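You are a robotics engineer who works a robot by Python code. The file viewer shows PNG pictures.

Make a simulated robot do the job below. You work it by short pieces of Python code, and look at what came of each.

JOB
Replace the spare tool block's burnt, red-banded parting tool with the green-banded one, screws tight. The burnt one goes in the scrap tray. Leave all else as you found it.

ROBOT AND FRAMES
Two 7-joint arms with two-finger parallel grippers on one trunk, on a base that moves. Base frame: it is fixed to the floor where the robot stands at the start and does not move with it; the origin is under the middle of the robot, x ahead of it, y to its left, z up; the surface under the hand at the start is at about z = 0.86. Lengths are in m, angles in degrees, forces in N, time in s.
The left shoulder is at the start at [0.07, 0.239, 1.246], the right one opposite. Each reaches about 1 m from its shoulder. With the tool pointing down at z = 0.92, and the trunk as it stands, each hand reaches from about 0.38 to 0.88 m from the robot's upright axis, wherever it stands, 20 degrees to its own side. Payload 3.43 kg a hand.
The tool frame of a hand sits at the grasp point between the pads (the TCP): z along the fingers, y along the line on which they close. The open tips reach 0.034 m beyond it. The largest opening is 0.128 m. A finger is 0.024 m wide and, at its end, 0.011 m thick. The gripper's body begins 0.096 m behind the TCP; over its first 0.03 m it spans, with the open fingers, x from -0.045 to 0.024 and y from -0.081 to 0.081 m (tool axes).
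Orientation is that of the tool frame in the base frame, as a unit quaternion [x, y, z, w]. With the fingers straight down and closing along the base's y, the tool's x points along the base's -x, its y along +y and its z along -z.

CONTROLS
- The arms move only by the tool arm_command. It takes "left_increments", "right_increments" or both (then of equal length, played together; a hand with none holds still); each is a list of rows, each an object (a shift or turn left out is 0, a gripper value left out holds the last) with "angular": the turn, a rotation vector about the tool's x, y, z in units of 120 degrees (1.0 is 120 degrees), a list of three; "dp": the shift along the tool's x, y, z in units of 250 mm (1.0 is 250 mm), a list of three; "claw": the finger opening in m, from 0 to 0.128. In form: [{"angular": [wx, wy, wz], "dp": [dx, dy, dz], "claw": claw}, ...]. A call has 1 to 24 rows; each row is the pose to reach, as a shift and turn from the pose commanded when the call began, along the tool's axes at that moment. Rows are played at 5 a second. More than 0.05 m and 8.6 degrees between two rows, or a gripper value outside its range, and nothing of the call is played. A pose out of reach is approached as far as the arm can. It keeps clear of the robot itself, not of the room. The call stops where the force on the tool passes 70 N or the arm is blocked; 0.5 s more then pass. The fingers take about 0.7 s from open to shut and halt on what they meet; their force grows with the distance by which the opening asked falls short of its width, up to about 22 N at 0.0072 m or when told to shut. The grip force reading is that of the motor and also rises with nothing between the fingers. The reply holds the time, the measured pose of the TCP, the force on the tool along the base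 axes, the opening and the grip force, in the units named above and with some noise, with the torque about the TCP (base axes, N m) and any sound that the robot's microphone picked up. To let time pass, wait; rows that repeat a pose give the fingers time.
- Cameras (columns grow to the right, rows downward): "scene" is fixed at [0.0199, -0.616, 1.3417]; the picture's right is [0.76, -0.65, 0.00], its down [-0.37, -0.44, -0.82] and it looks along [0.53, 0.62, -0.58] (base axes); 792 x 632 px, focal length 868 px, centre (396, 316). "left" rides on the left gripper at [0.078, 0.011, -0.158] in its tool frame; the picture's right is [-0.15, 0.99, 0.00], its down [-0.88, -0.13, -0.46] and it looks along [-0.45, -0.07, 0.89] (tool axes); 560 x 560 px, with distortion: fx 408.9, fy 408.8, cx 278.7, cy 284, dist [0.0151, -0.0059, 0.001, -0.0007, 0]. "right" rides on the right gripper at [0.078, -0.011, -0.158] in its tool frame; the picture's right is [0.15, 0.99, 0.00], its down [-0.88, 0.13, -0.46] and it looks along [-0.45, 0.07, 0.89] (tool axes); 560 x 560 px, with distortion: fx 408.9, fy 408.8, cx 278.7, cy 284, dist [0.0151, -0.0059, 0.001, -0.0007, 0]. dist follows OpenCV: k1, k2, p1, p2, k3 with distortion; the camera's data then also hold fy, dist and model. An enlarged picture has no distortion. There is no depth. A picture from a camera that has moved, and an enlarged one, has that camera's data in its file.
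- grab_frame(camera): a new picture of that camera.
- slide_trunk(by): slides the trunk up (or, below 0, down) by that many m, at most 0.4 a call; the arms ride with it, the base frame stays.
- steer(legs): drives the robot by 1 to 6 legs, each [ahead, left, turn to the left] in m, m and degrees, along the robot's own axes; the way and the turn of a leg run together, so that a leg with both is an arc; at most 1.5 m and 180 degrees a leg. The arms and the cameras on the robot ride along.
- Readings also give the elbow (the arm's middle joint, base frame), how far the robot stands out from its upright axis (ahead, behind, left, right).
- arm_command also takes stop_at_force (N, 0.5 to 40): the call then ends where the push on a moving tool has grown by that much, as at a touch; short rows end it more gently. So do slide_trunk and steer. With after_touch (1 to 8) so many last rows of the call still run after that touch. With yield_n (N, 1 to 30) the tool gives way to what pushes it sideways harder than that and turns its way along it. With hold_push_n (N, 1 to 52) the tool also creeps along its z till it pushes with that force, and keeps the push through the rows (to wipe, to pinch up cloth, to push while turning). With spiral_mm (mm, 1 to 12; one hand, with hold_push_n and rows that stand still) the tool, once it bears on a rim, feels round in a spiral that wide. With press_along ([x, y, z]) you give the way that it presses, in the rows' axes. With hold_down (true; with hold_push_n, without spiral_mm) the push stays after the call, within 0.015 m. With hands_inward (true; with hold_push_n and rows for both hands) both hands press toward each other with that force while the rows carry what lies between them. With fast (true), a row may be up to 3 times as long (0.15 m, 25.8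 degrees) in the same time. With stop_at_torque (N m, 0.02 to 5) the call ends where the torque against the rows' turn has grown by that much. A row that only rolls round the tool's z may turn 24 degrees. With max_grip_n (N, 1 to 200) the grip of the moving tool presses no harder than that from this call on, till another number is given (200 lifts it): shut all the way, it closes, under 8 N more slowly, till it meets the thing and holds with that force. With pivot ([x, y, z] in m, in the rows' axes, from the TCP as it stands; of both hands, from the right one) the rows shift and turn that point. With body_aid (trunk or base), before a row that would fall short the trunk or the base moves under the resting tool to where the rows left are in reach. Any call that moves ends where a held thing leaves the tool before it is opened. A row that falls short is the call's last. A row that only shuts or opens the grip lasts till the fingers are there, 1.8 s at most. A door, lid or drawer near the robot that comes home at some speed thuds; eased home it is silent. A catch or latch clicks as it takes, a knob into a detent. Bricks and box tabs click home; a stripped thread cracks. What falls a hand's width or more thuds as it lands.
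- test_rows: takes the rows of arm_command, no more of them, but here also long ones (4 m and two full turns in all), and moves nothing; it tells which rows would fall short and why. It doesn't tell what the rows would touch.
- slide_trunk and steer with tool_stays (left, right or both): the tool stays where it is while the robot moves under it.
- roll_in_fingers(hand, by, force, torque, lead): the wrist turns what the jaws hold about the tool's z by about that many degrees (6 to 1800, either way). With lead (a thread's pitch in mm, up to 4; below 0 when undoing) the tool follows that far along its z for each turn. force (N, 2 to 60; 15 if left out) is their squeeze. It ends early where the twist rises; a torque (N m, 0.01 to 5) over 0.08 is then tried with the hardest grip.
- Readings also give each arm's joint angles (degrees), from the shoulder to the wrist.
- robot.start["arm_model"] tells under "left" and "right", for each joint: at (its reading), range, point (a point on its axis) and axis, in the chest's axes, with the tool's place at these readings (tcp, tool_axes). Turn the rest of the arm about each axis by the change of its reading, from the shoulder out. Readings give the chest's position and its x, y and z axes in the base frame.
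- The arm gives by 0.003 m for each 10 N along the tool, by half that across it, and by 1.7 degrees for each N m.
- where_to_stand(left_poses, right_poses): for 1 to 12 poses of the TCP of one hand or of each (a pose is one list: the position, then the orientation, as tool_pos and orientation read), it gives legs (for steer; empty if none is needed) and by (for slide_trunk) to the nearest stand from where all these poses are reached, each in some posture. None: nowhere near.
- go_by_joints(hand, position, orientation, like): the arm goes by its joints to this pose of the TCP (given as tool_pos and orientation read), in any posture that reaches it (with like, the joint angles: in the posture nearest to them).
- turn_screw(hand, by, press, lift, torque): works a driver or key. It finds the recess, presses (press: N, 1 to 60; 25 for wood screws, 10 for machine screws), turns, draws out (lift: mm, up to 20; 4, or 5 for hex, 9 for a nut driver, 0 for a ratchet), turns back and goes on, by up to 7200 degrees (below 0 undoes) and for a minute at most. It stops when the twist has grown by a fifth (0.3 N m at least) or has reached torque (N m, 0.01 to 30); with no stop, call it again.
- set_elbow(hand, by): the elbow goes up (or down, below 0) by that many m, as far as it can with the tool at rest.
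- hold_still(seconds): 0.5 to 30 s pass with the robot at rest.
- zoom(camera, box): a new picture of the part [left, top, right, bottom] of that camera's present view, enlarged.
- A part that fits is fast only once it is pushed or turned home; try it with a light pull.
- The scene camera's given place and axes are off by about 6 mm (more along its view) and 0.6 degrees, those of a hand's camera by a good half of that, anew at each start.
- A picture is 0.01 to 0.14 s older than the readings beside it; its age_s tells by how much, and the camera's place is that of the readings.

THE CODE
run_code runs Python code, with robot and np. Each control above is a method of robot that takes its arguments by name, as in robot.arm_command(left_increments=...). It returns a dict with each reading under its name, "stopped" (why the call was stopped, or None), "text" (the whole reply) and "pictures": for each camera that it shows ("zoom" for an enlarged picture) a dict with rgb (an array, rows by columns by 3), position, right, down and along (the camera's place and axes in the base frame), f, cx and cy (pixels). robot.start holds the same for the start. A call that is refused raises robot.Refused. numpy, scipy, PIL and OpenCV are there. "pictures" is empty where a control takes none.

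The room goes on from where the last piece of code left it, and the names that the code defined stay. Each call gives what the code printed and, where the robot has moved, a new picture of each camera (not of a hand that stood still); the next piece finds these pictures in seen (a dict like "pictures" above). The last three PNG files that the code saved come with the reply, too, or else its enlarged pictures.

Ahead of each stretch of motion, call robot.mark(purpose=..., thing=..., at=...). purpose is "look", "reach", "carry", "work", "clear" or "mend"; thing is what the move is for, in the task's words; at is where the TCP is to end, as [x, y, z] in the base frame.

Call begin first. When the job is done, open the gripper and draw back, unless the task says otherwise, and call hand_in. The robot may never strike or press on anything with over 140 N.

Request:
begin()

```text
The code runs in /workdir/runs/start0.
time_s: 0.0
left_tool_pos: [0.522, 0.3588, 1.0568]
left_orientation: [0.0, 1.0, -0.001, -0.001]
left_wrist_force: [0.0, 0.6, -0.5]
left_wrist_torque: [0.01, -0.04, -0.01]
left_finger_gap: 0.1279
left_gripper_force: 0.0
left_joint angles: [63.8, 56.5, -46.2, 116.4, 86.0, -115.2, 53.5]
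left_elbow: [0.3098, 0.5817, 1.1523]
right_tool_pos: [0.4349, -0.0768, 1.0849]
right_orientation: [-0.001, 1.0, -0.001, 0.0]
right_wrist_force: [-0.1, 0.0, -0.7]
right_wrist_torque: [-0.01, -0.01, -0.07]
right_finger_gap: 0.1279
right_gripper_force: 0.2
right_joint angles: [81.4, 24.4, -65.7, 128.0, -83.5, 111.1, -76.9]
right_elbow: [0.4703, -0.3892, 1.1962]
trunk travel left (down, up): [-0.726, 0.214]
robot x, y, heading: [-0.0017, 0.0009, -0.1]
stands out: [0.579, 0.299, 0.671, 0.465]
chest position: [0.0049, 0.0014, 1.2463]
chest axes: [[1.0, 0.0, -0.0039], [0.0, 1.0, -0.0011], [0.0039, 0.0011, 1.0]]
at 0 s; pictures: scene, right, left
```

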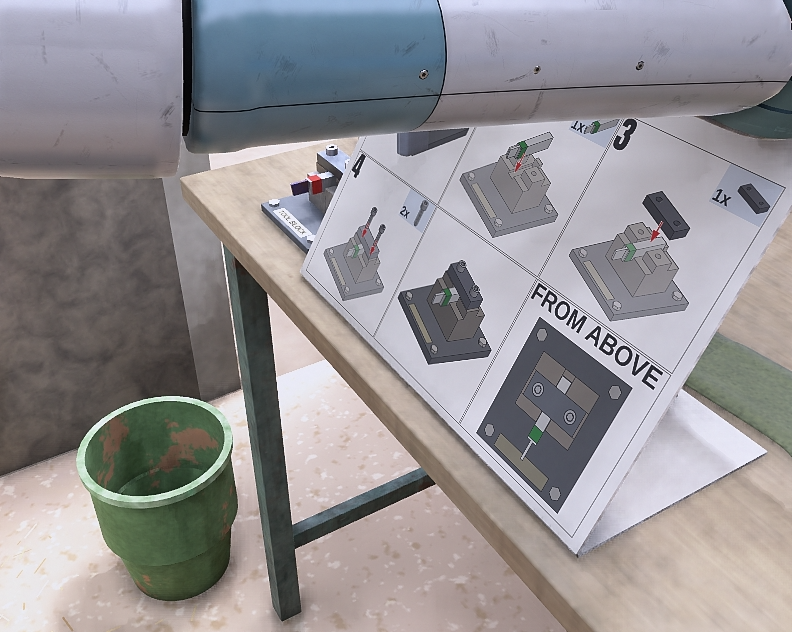

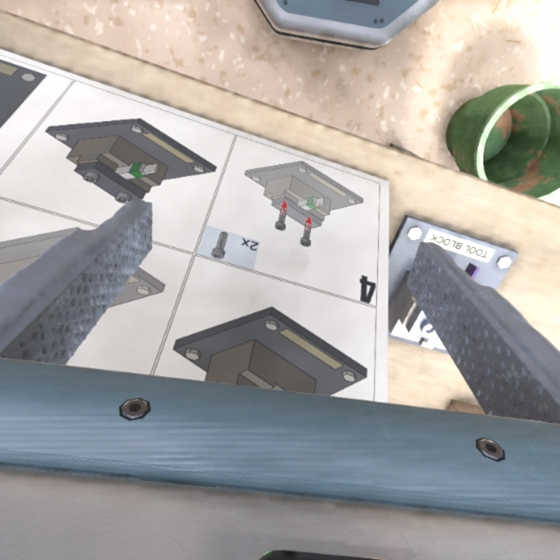

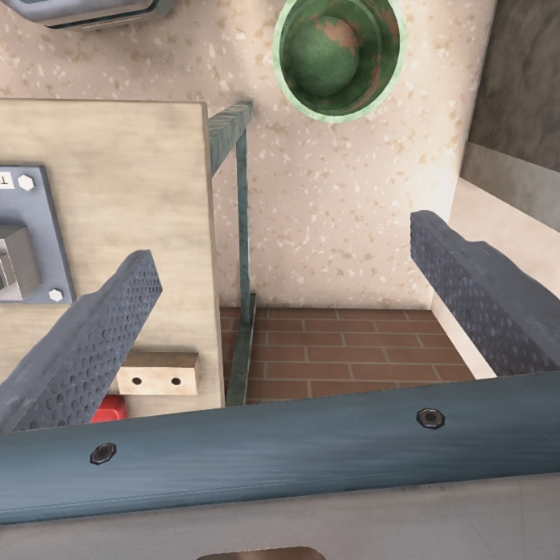

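```python
print(robot.start.keys())
print(robot.start['arm_model'])
for k,v in robot.start['pictures'].items():
    print(k,{a:b for a,b in v.items() if a!='rgb'})
r=robot.zoom(camera='scene',box=[240,110,440,270])
r=robot.zoom(camera='scene',box=[300,110,792,560])
r=robot.zoom(camera='scene',box=[460,270,700,550])
```

```text
dict_keys(['stopped', 'text', 'time_s', 'left_tool_pos', 'left_orientation', 'left_wrist_force', 'left_wrist_torque', 'left_finger_gap', 'left_gripper_force', 'left_joint angles', 'left_elbow', 'right_tool_pos', 'right_orientation', 'right_wrist_force', 'right_wrist_torque', 'right_finger_gap', 'right_gripper_force', 'right_joint angles', 'right_elbow', 'trunk travel left (down, up)', 'robot x, y, heading', 'stands out', 'chest position', 'chest axes', 'pictures', 'arm_model'])
{'left': {'at': [63.76, 56.48, -46.17, 116.43, 86.01, -115.17, 53.52], 'range': [[-66.0, 170.0], [-23.0, 147.0], [-147.0, 147.0], [2.0, 144.0], [-164.0, 164.0], [-115.0, 115.0], [-172.0, 172.0]], 'point': [[0.0652, 0.162, 0.0008], [0.0652, 0.2381, 0.0009], [0.1289, 0.3453, -0.0301], [0.3053, 0.5824, -0.0908], [0.3897, 0.5225, -0.0466], [0.5122, 0.3558, 0.0514], [0.5126, 0.3558, -0.0036]], 'axis': [[0.0, -1.0, -0.0011], [0.4387, -0.001, 0.8987], [-0.4963, -0.8339, 0.2414], [0.2023, -0.3814, -0.902], [-0.5351, 0.7283, -0.428], [-0.8042, -0.5944, -0.0061], [-0.0067, -0.0012, 1.0]], 'slides': [False, False, False, False, False, False, False], 'tcp': [0.5138, 0.3561, -0.1846], 'tool_axes': [[-1.0, 0.0002, -0.0067], [0.0001, 1.0, 0.0012], [0.0067, 0.0012, -1.0]]}, 'right': {'at': [81.38, 24.43, -65.71, 128.01, -83.51, 111.14, -76.91], 'range': [[-66.0, 170.0], [-23.0, 147.0], [-147.0, 147.0], [2.0, 144.0], [-164.0, 164.0], [-115.0, 115.0], [-172.0, 172.0]], 'point': [[0.0652, -0.1646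, 0.0004], [0.0652, -0.2408, 0.0004], [0.1809, -0.2939, -0.0168], [0.4651, -0.3908, -0.0453], [0.474, -0.287, -0.0028], [0.4252, -0.0791, 0.0796], [0.4255, -0.079, 0.0246]], 'axis': [[0.0, -1.0, -0.0011], [-0.146, 0.001, -0.9893], [0.9007, -0.4135, -0.1334], [-0.0352, -0.3755, 0.9262], [-0.2134, 0.9082, 0.3601], [-0.974, -0.2263, -0.0067], [0.0066, 0.0009, -1.0]], 'slides': [False, False, False, False, False, False, False], 'tcp': [0.4267, -0.0789, -0.1564], 'tool_axes': [[-1.0, 0.0002, -0.0066], [0.0002, 1.0, 0.0009], [0.0066, 0.0009, -1.0]]}}
scene {'position': array([ 0.0199, -0.616 ,  1.3417]), 'right': array([ 0.7611, -0.6486,  0.    ]), 'down': array([-0.3738, -0.4387, -0.8172]), 'along': array([ 0.53  ,  0.622 , -0.5764]), 'f': 868.2, 'cx': 396.0, 'cy': 316.0, 'age_s': 0.052}
right {'position': array([ 0.3572, -0.0882,  1.2458]), 'right': array([-0.1457,  0.9894, -0.0019]), 'down': array([0.8807, 0.1306, 0.4555]), 'along': array([ 0.4508,  0.0647, -0.8902]), 'f': 408.9, 'cx': 278.7, 'cy': 284.0, 'fy': 408.8, 'dist': array([ 0.0151, -0.0059,  0.001 , -0.0007,  0.    ]), 'model': 'radial', 'age_s': 0.029}
left {'position': array([0.445 , 0.3704, 1.2148]), 'right': array([ 0.1466,  0.9892, -0.0017]), 'down': array([ 0.8811, -0.1297,  0.4547]), 'along': array([ 0.4496, -0.0682, -0.8906]), 'f': 408.9, 'cx': 278.7, 'cy': 284.0, 'fy': 408.8, 'dist': array([ 0.0151, -0.0059,  0.001 , -0.0007,  0.    ]), 'model': 'radial', 'age_s': 0.031}
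at 0 s; pictures: 002_zoom.png, 003_zoom.png, 004_zoom.png
```

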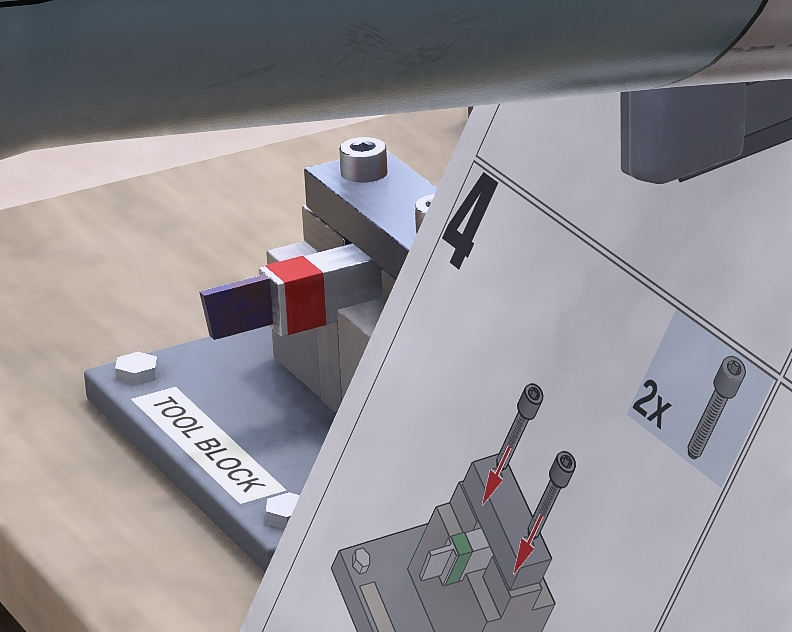

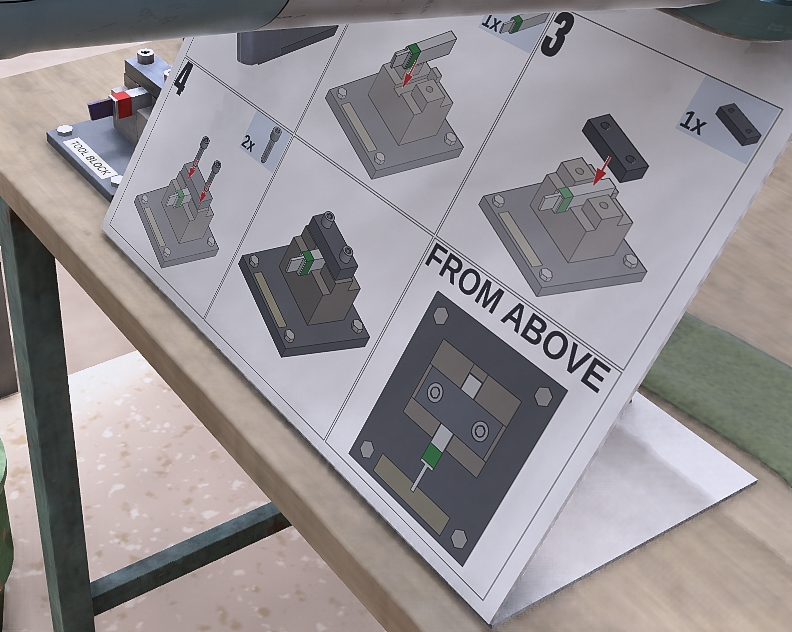

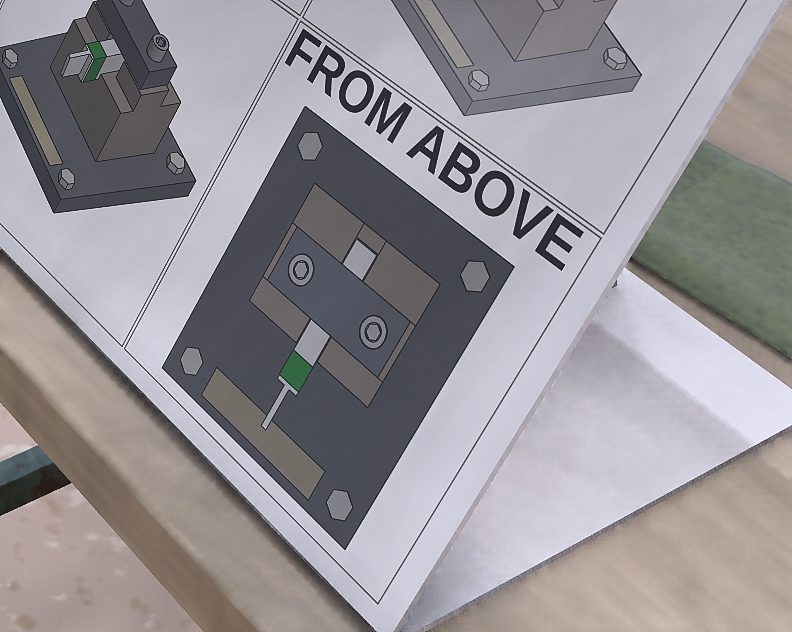

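```python
r=robot.zoom(camera='left',box=[0,140,280,420])
r=robot.zoom(camera='right',box=[360,190,560,420])
r=robot.zoom(camera='scene',box=[330,90,630,260])
```

```text
at 0 s; pictures: 005_zoom.png, 006_zoom.png, 007_zoom.png
```

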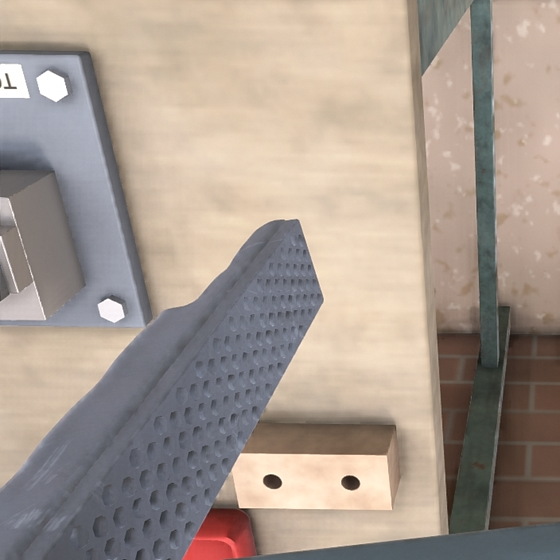

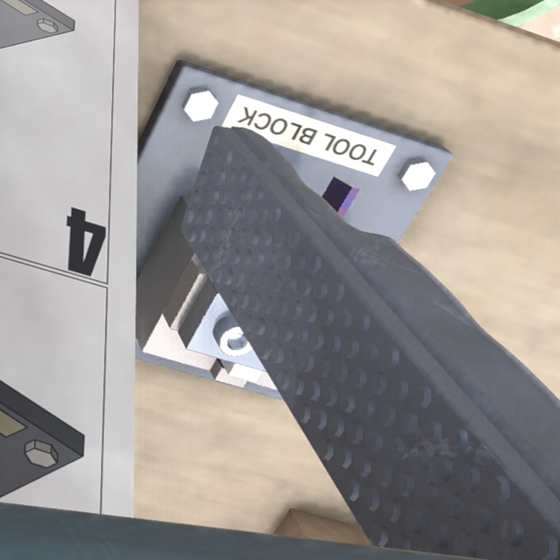

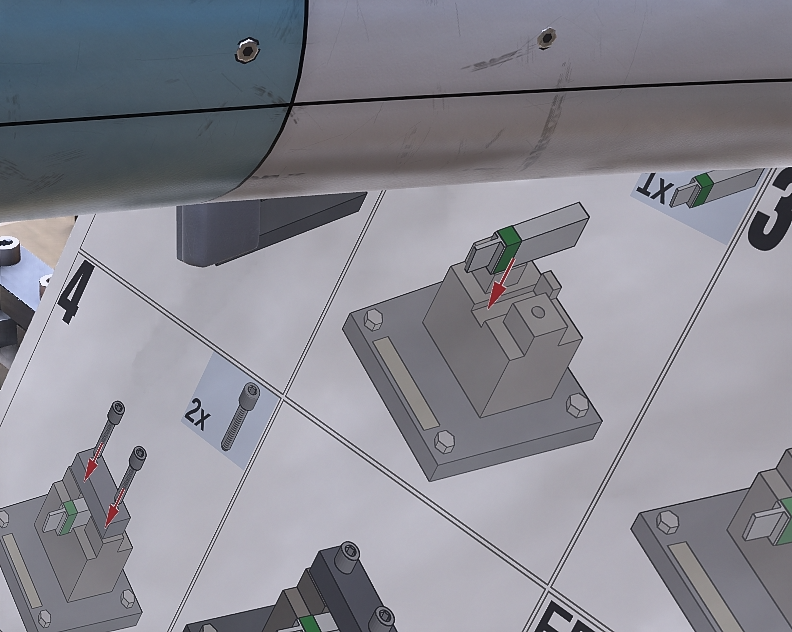

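```python
import cv2
from scipy.spatial.transform import Rotation as Rot
from PIL import Image
np.set_printoptions(precision=4,suppress=True,linewidth=150)
def ray(p,u,v):
    if 'dist' in p and p.get('dist') is not None:
        K=np.array([[p['f'],0,p['cx']],[0,p.get('fy',p['f']),p['cy']],[0,0,1]])
        x,y=cv2.undistortPoints(np.array([[[u,v]]],float),K,np.array(p['dist'],float))[0,0]
    else:
        x=(u-p['cx'])/p['f'];y=(v-p['cy'])/p.get('fy',p['f'])
    d=np.array(p['along'])+x*np.array(p['right'])+y*np.array(p['down'])
    return np.array(p['position'],float),d/np.linalg.norm(d)
def hit(p,u,v,z):
    o,d=ray(p,u,v);return o+d*(z-o[2])/d[2]
def proj(p,X):
    X=np.array(X,float)-np.array(p['position'])
    c=np.array([X@p['right'],X@p['down'],X@p['along']])
    if 'dist' in p and p.get('dist') is not None:
        K=np.array([[p['f'],0,p['cx']],[0,p.get('fy',p['f']),p['cy']],[0,0,1]])
        return cv2.projectPoints(c.reshape(1,1,3),np.zeros(3),np.zeros(3),K,np.array(p['dist'],float))[0][0,0]
    return np.array([p['cx']+p['f']*c[0]/c[2],p['cy']+p.get('fy',p['f'])*c[1]/c[2]])
def tri(obs):
    A=np.zeros((3,3));b=np.zeros(3);rs=[]
    for p,u,v in obs:
        o,d=ray(p,u,v);M=np.eye(3)-np.outer(d,d);A+=M;b+=M@o;rs.append((o,d))
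    X=np.linalg.solve(A,b)
    return X,[float(np.linalg.norm(np.cross(X-o,d))) for o,d in rs]
S0=robot.start['pictures']
sc,l0,r0=S0['scene'],S0['left'],S0['right']
# bolts of base plate
print('front-left bolt',tri([(sc,274.5,201.5),(l0,26,182),(r0,504,262)]))
print('front-right bolt',tri([(sc,312,238),(r0,415,233)]))
for n,(u,v) in dict(tablecorner=(206,102),plateFL=(46,166),plateBL=(74,303),hole1=(137,381),hole2=(176,381),red=(110,408)).items():
    print(n,hit(l0,u,v,0.86),hit(l0,u,v,0.89))
for n,(u,v) in dict(tablecorner=(181,175),boardL=(302,275),boardR=(578,553),plateFL=(262,211),standback=(766,452)).items():
    print(n,hit(sc,u,v,0.86))
print(hit(r0,389,181,0.86))
```

```text
front-left bolt (array([0.4906, 0.1535, 0.8751]), [0.0014531691486081872, 0.002122428862126099, 0.003107745365980215])
front-right bolt (array([0.474 , 0.0591, 0.8735]), [0.0022240020387846336, 0.002224002038784524])
tablecorner [0.4554 0.31   0.86  ] [0.4546 0.3151 0.89  ]
plateFL [0.4844 0.165  0.86  ] [0.4811 0.1824 0.89  ]
plateBL [0.6153 0.1388 0.86  ] [0.6009 0.1584 0.89  ]
hole1 [0.7203 0.1708 0.86  ] [0.697  0.1876 0.89  ]
hole2 [0.7267 0.2133 0.86  ] [0.7029 0.2265 0.89  ]
red [0.7538 0.1284 0.86  ] [0.7277 0.1489 0.89  ]
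tablecorner [0.4566 0.311  0.86  ]
boardL [0.4366 0.0226 0.86  ]
boardR [ 0.3739 -0.3953  0.86  ]
plateFL [0.4816 0.1659 0.86  ]
standback [ 0.5641 -0.4267  0.86  ]
[0.43   0.0263 0.86  ]
at 0 s; pictures: none, as the robot has not moved
```

```python
from scipy.spatial.transform import Slerp
last=dict(robot.start)
def upd(r):
    global last
    for k,v in r.items():
        if k!='pictures': last[k]=v
    return r
def pose(h):
    return np.array(last[h+'_tool_pos'],float),Rot.from_quat(last[h+'_orientation'])
def down(yaw=0,tilt=None):
    R=Rot.from_euler('z',yaw,degrees=True)*Rot.from_quat([0,1,0,0])
    return R
def mkrows(h,wps,step=0.035,astep=7.5,start=None):
    """wps: list of (pos,Rot or None,claw or None[,step])"""
    p0,R0=start if start else pose(h)
    rows=[];pp,Rp=p0,R0
    for w in wps:
        p=np.array(w[0],float);R=w[1] if w[1] is not None else Rp;c=w[2] if len(w)>2 else None
        st=w[3] if len(w)>3 else step
        n=int(max(1,np.ceil(np.linalg.norm(p-pp)/st-1e-6),np.ceil(np.degrees((Rp.inv()*R).magnitude())/astep)))
        sl=Slerp([0,1],Rot.concatenate([Rp,R]))
        for i in range(1,n+1):
            t=i/n;q=pp+(p-pp)*t;Q=sl(t)
            row={'dp':(R0.inv().apply(q-p0)/0.25).tolist(),'angular':((R0.inv()*Q).as_rotvec(degrees=True)/120).tolist()}
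            if c is not None: row['claw']=float(c)
            rows.append(row)
        pp,Rp=p,R
    return rows
def show(r,h='left'):
    p,R=pose(h)
    e=(R*Rot.from_quat([0,1,0,0]).inv()).as_euler('xyz',degrees=True)
    print('t',r.get('time_s'),'stop',r.get('stopped'),'|',h,p,'rpy',e.round(2),'F',r.get(h+'_wrist_force'),'T',r.get(h+'_wrist_torque'),'gap',r.get(h+'_finger_gap'),'gf',r.get(h+'_gripper_force'),'J',r.get(h+'_joint angles'))
def go(h,wps,step=0.035,astep=7.5,**kw):
    rows=mkrows(h,wps,step,astep)
    assert len(rows)<=24,len(rows)
    r=upd(robot.arm_command(**{h+'_increments':rows},**kw));show(r,h);return r
def test(h,wps,step=0.05,astep=8.5):
    rows=mkrows(h,wps,step,astep)
    r=robot.test_rows(**{h+'_increments':rows});print(len(rows),r['text']);return r
test('left',[([0.64,0.20,1.14],down(0),None)])
test('left',[([0.64,0.20,1.10],down(0),None)])
```

```text
5 every row is in reach
5 every row is in reach
at 0 s; pictures: scene
```

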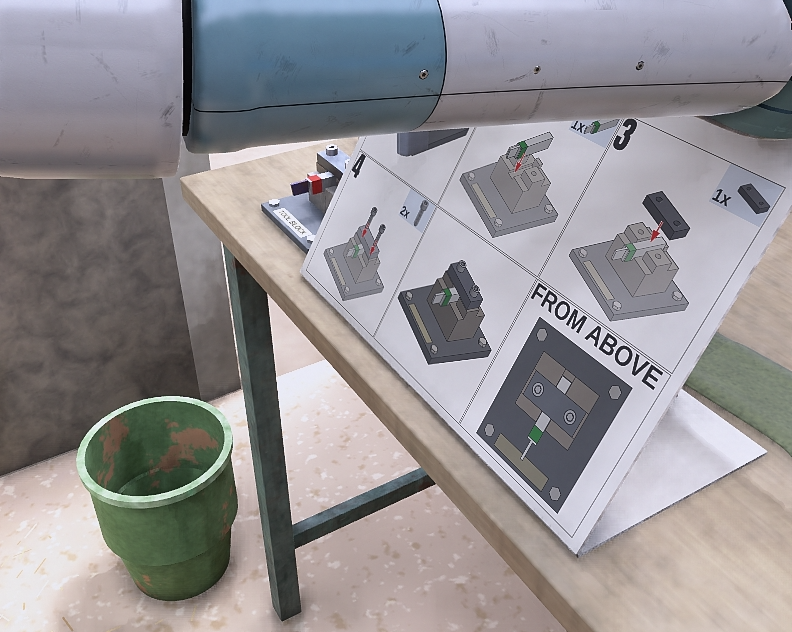

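```python
robot.mark(purpose='look',thing='tool block and the things behind it',at=[0.62,0.15,1.15])
r=go('left',[([0.56,0.28,1.12],down(-3),None),([0.62,0.15,1.15],down(-8.5),None)])
```

```text
t 3.2 stop None | left [0.618  0.1487 1.1504] rpy [ 0.01 -0.11 -8.38] F [0.2, -0.2, 0.6] T [-0.01, -0.01, 0.01] gap 0.1279 gf 0.0 J [99.8, 31.2, -82.6, 95.2, 99.4, -101.5, 57.1]
at 3 s; pictures: scene, left
```

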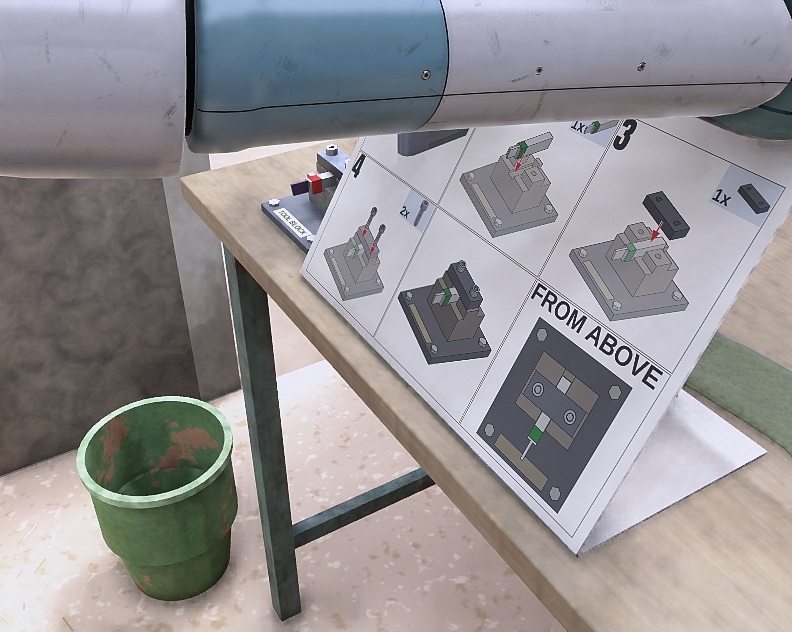

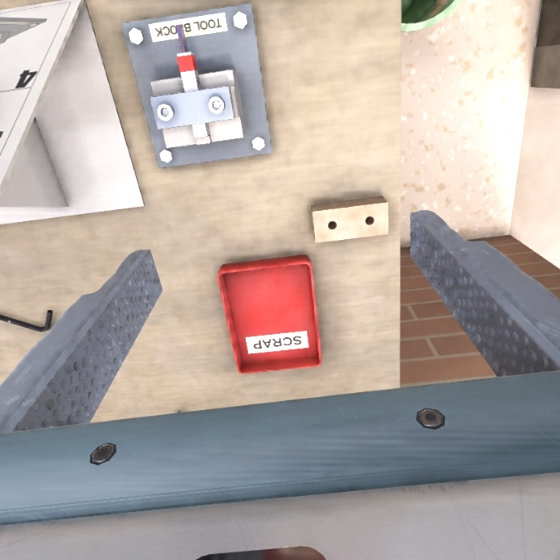

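```python
l1=seen['left']
z1=robot.zoom(camera='left',box=[110,0,290,180])['pictures']['zoom']
z2=robot.zoom(camera='left',box=[0,200,200,400])['pictures']['zoom']
z3=robot.zoom(camera='left',box=[200,180,420,400])['pictures']['zoom']
for n,(u,v) in dict(keycorner=(47,329),keyshort=(50,311),keyedge=(0,318),tray=(270,315),standcorner=(144,206),spot=(181,410)).items():
    print(n,hit(l1,u,v,0.86))
print(tri([(l0,137,381),(l1,332.5,225)]),tri([(l0,176,381),(l1,369.5,220.5)]))
print(last['chest position'],last['robot x, y, heading'],last['right_tool_pos'])
```

```text
keycorner [ 0.7391 -0.2016  0.86  ]
keyshort [ 0.7162 -0.1834  0.86  ]
keyedge [ 0.7069 -0.2495  0.86  ]
tray [0.8031 0.0821 0.86  ]
standcorner [ 0.6254 -0.0105  0.86  ]
spot [ 0.9204 -0.0907  0.86  ]
(array([0.6984, 0.1862, 0.8877]), [0.000382622958125035, 0.00038262295812519984]) (array([0.7049, 0.2253, 0.8873]), [0.00012309272142068157, 0.00012309272142073892])
[0.0055, 0.0005, 1.2474] [-0.0017, 0.0009, -0.1] [0.4355, -0.077, 1.0868]
at 3 s; pictures: 013_zoom.png, 014_zoom.png, 015_zoom.png
```

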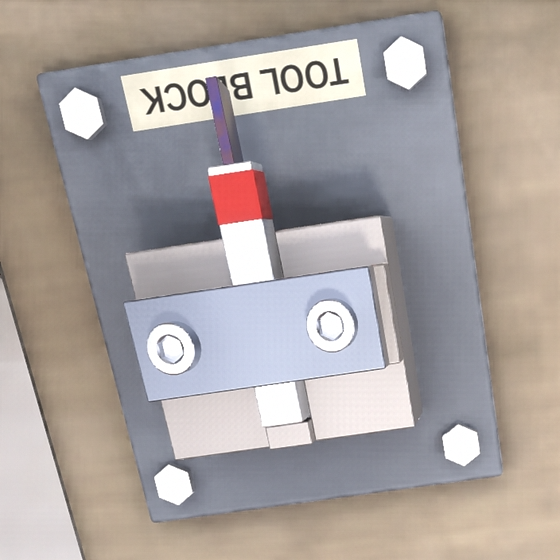

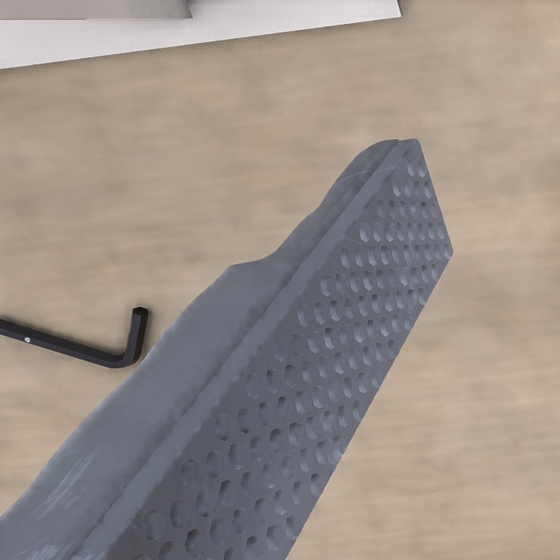

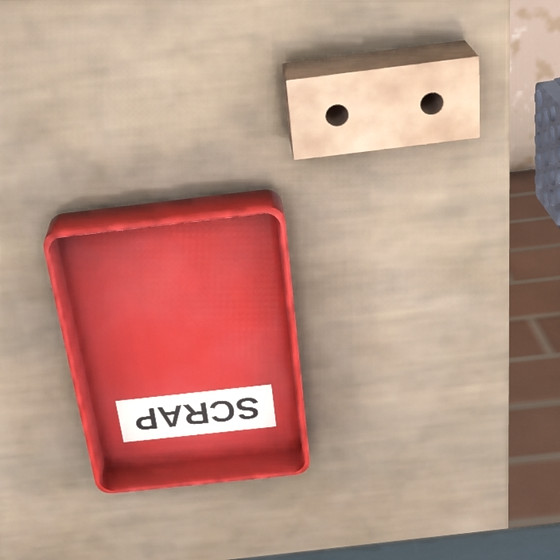

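```python
a=tri([(sc,357,168),(r0,368,290),(l1,25,78)]);print(a)
b=tri([(sc,437,240),(r0,194,254)]);print(b)
BL=np.array([0.4335,0.0245,0.86]);BR=np.array([0.3739,-0.3953,0.86])
n=np.cross(BR-BL,a[0]-BL);n/=np.linalg.norm(n);print(n,(b[0]-BL)@n)
def hitpl(p,u,v,P,n):
    o,d=ray(p,u,v);return o+d*((P-o)@n)/(d@n)
for uv in [(786,177),(625,118),(792,190)]: print(hitpl(sc,*uv,BL,n))
Image.fromarray(l1['rgb']).crop((100,340,300,440)).resize((1000,500),Image.BICUBIC).save('a.png')
r=robot.grab_frame(camera='right');Image.fromarray(r['pictures']['right']['rgb']).save('b.png')
```

```text
(array([ 0.4914, -0.0034,  0.9739]), [0.0009359829237162805, 0.0025553524897555784, 0.002053650730826074])
(array([ 0.484 , -0.1332,  0.9551]), [0.004316856566257966, 0.00431685656625811])
[-0.8721  0.1238  0.4735] -0.01856176670942907
[ 0.5073 -0.4063  1.1086]
[ 0.5219 -0.277   1.1017]
[ 0.5037 -0.4135  1.1039]
at 3 s; pictures: a.png, b.png
```

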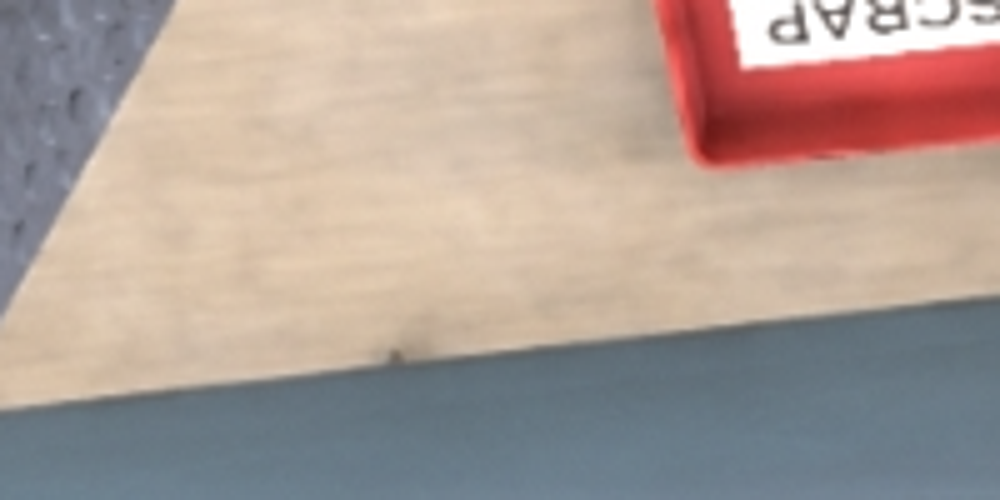

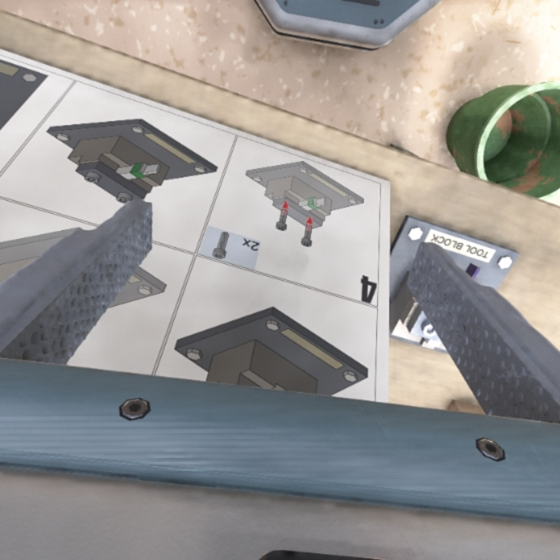

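```python
Rl=Rot.from_euler('z',-45,degrees=True)*Rot.from_euler('y',-10,degrees=True)*down(0)
w=[([0.74,0.05,1.19],Rl,None)]
t=test('left',w)
if 'every row' in t['text']:
    robot.mark(purpose='look',thing='green-banded parting tool and hex key',at=[0.74,0.05,1.19])
    r=go('left',w)
```

```text
5 every row is in reach
t 5.1 stop None | left [0.7401 0.0488 1.1904] rpy [ -0.18 -10.01 -45.19] F [-1.2, 0.4, 0.1] T [0.03, 0.03, -0.01] gap 0.1279 gf 0.0 J [100.7, 14.4, -79.7, 65.7, 92.9, -96.0, 7.4]
at 5 s; pictures: scene, left
```

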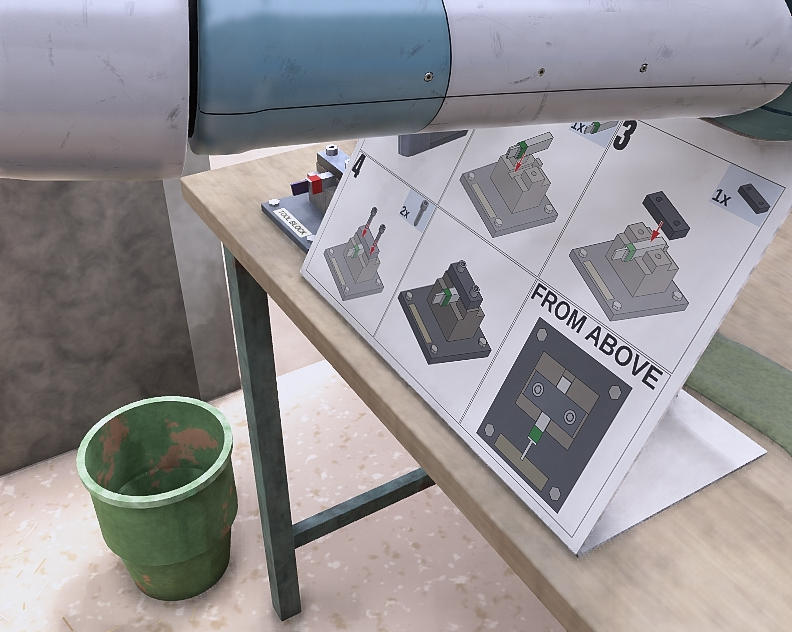

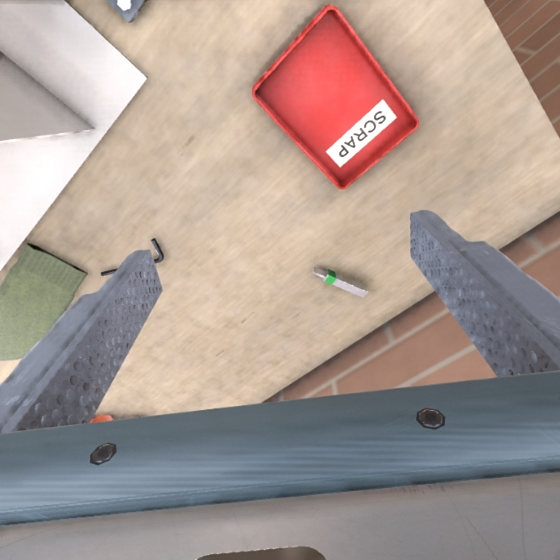

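```python
l2=seen['left']
z4=robot.zoom(camera='left',box=[290,230,390,330])['pictures']['zoom']
z5=robot.zoom(camera='left',box=[80,210,180,310])['pictures']['zoom']
z6=robot.zoom(camera='left',box=[60,360,160,460])['pictures']['zoom']
for n,(u,v) in dict(tip=(314,270),end=(367,294),keyend=(102,274),keyshort=(153,239),orange=(102,419),edge1=(262,403),edge2=(560,210),glove=(30,300)).items():
    print(n,hit(l2,u,v,0.865))
print(last['chest position'],last['right_tool_pos'])
```

```text
tip [ 0.9184 -0.096   0.865 ]
end [ 1.0089 -0.0838  0.865 ]
keyend [ 0.6838 -0.2726  0.865 ]
keyshort [ 0.7153 -0.1809  0.865 ]
orange [ 0.8127 -0.587   0.865 ]
edge1 [ 1.0297 -0.3798  0.865 ]
edge2 [1.1141 0.1595 0.865 ]
glove [ 0.619  -0.3755  0.865 ]
[0.0058, -0.0004, 1.2468] [0.4354, -0.0773, 1.0869]
at 5 s; pictures: 020_zoom.png, 021_zoom.png, 022_zoom.png
```

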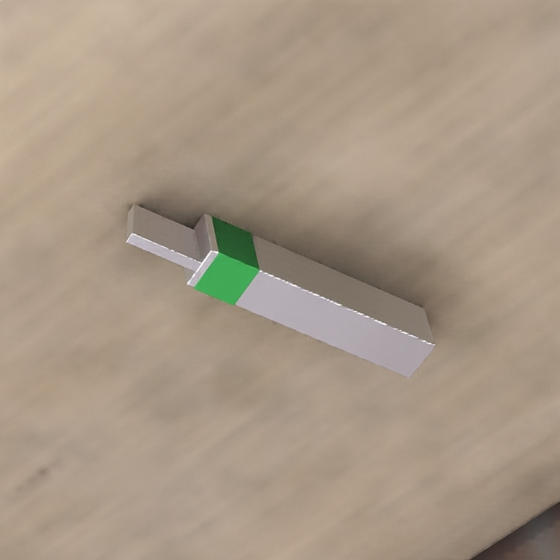

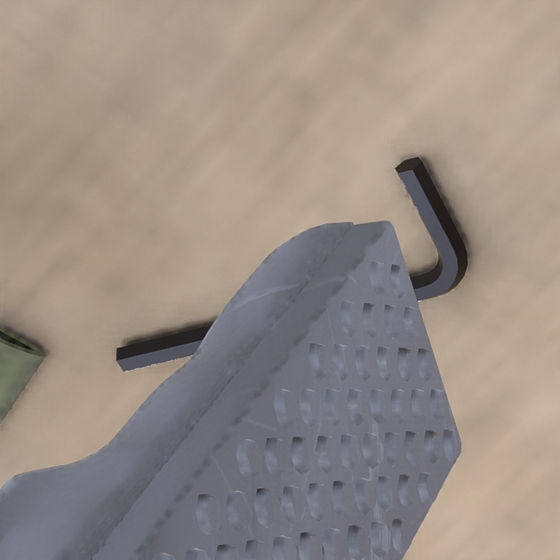

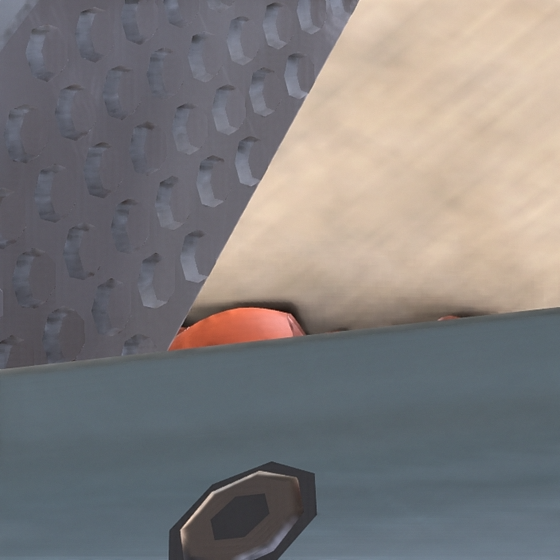

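```python
Rl=Rot.from_euler('z',-78,degrees=True)*Rot.from_euler('y',-28,degrees=True)*down(0)
w=[([0.72,-0.03,1.22],Rl,None)]
t=test('left',w)
if 'every row' in t['text']:
    robot.mark(purpose='look',thing='driver for the screws',at=[0.72,-0.03,1.22])
    r=go('left',w)
```

```text
5 every row is in reach
t 6.8 stop None | left [ 0.7208 -0.0303  1.219 ] rpy [  0.34 -28.01 -77.96] F [0.3, -0.3, 0.7] T [-0.01, 0.02, 0.0] gap 0.1279 gf 0.1 J [96.3, 14.6, -70.0, 69.9, 98.1, -85.9, -20.4]
at 7 s; pictures: scene, left
```

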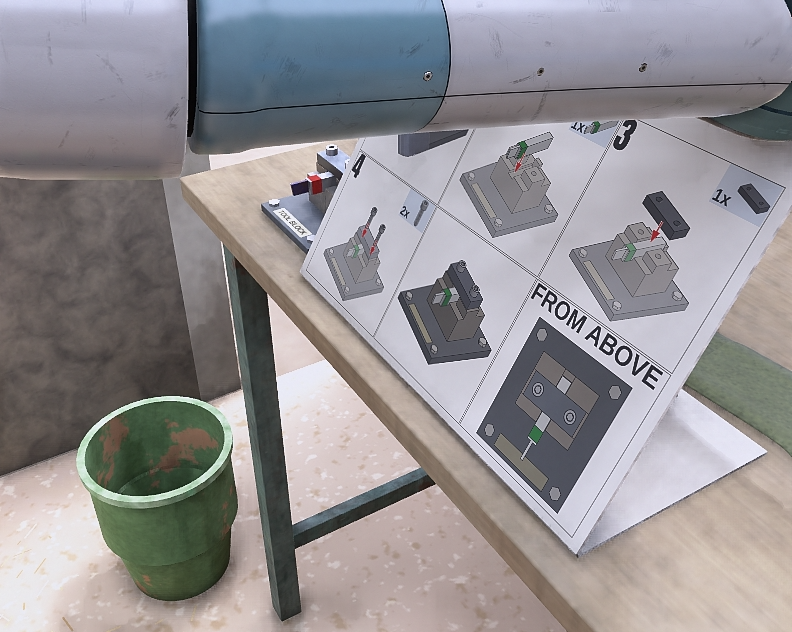

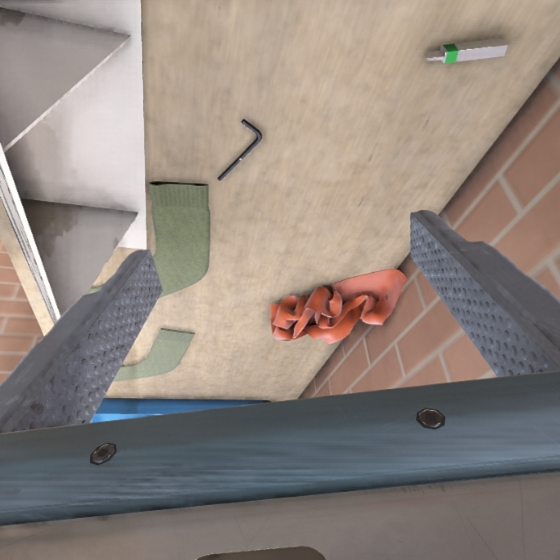

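```python
l3=seen['left']
z7=robot.zoom(camera='left',box=[193,103,287,197])['pictures']['zoom']
z8=robot.zoom(camera='left',box=[415,0,520,105])['pictures']['zoom']
z9=robot.zoom(camera='left',box=[60,240,340,520])['pictures']['zoom']
print(hit(l3,200,402,0.86))
for z in (z1,z4,z5,z7,z8): print({a:b for a,b in z.items() if a!='rgb'})
```

```text
[ 0.5908 -1.1803  0.86  ]
{'position': array([0.5421, 0.1717, 1.3091]), 'right': array([0.2887, 0.9575, 0.0015]), 'down': array([ 0.8512, -0.2573,  0.4574]), 'along': array([ 0.4383, -0.1307, -0.8892]), 'f': 1275.7, 'cx': 524.3, 'cy': 883.2, 'age_s': 0.021}
{'position': array([0.6752, 0.1311, 1.3322]), 'right': array([0.8029, 0.5957, 0.0227]), 'down': array([ 0.4655, -0.6503,  0.6003]), 'along': array([ 0.3724, -0.4714, -0.7994]), 'f': 2289.6, 'cx': -63.2, 'cy': 302.2, 'age_s': 0.041}
{'position': array([0.6752, 0.1311, 1.3322]), 'right': array([0.8029, 0.5957, 0.0227]), 'down': array([ 0.4655, -0.6503,  0.6003]), 'along': array([ 0.3724, -0.4714, -0.7994]), 'f': 2293.3, 'cx': 1111.1, 'cy': 414.6, 'age_s': 0.041}
{'position': array([0.7017, 0.1126, 1.3226]), 'right': array([0.9939, 0.0815, 0.074 ]), 'down': array([-0.013 , -0.5801,  0.8144]), 'along': array([ 0.1093, -0.8105, -0.5755]), 'f': 2436.6, 'cx': 510.0, 'cy': 1077.7, 'age_s': 0.036}
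{'position': array([0.7017, 0.1126, 1.3226]), 'right': array([0.9939, 0.0815, 0.074 ]), 'down': array([-0.013 , -0.5801,  0.8144]), 'along': array([ 0.1093, -0.8105, -0.5755]), 'f': 2190.8, 'cx': -727.8, 'cy': 1515.9, 'age_s': 0.036}
at 7 s; pictures: 026_zoom.png, 027_zoom.png, 028_zoom.png
```

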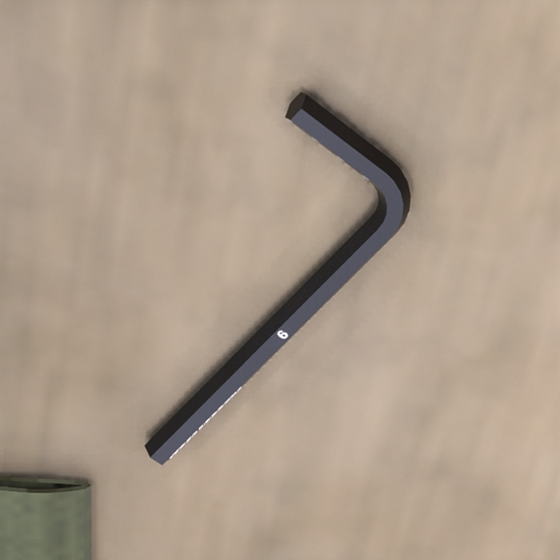

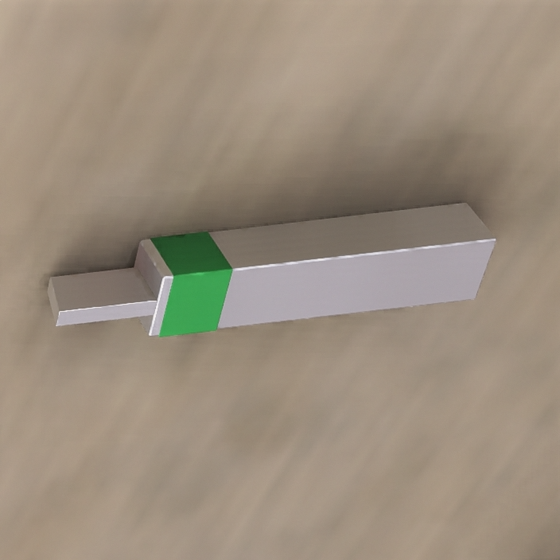

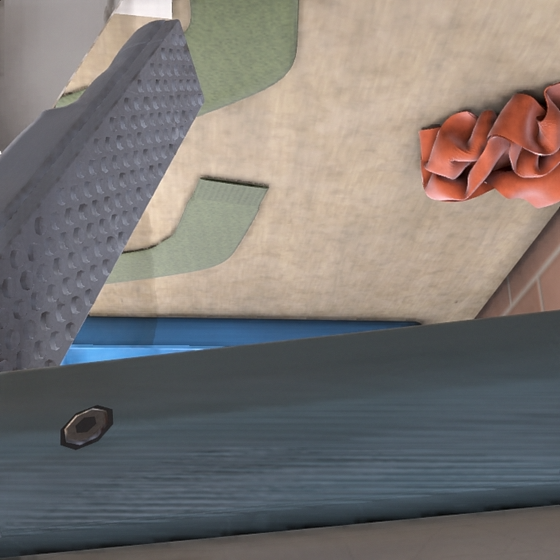

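```python
s1=robot.zoom(camera='scene',box=[275,130,375,210])['pictures']['zoom']
s2=robot.zoom(camera='scene',box=[310,180,460,310])['pictures']['zoom']
s3=robot.zoom(camera='scene',box=[450,120,610,245])['pictures']['zoom']
s4=robot.zoom(camera='scene',box=[555,170,780,330])['pictures']['zoom']
s5=robot.zoom(camera='scene',box=[460,300,660,520])['pictures']['zoom']
s6=robot.zoom(camera='scene',box=[380,245,520,375])['pictures']['zoom']
nb=np.array([-0.8721,0.1238,0.4735])
ex=(BR-BL)/np.linalg.norm(BR-BL);ey=np.cross(nb,ex);ey*=np.sign(ey[2])
def rect(p,P,ex,ey,x0,x1,y0,y1,res):
    xs,ys=np.meshgrid(np.arange(x0,x1,res),np.arange(y1,y0,-res))
    X=P+xs[...,None]*ex+ys[...,None]*ey-p['position']
    c=np.stack([X@p['right'],X@p['down'],X@p['along']],-1)
    u=p['cx']+p['f']*c[...,0]/c[...,2];v=p['cy']+p['f']*c[...,1]/c[...,2]
    return cv2.remap(p['rgb'],u.astype('f4'),v.astype('f4'),cv2.INTER_CUBIC)
A=rect(s2,BL,ex,ey,0,0.15,0,0.14,0.00025);B=rect(s3,BL,ex,ey,0.14,0.29,0.13,0.27,0.00025)
C=rect(s4,BL,ex,ey,0.28,0.43,0.13,0.27,0.00025);D=rect(s5,BL,ex,ey,0.28,0.43,0,0.14,0.00025)
f=lambda a:a[:559,:599]
Image.fromarray(np.vstack([np.hstack([f(B),f(C)]),np.hstack([f(A),f(D)])])).save('a.png')
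Image.fromarray(s1['rgb']).save('b.png')
```

```text
at 7 s; pictures: a.png, b.png
```

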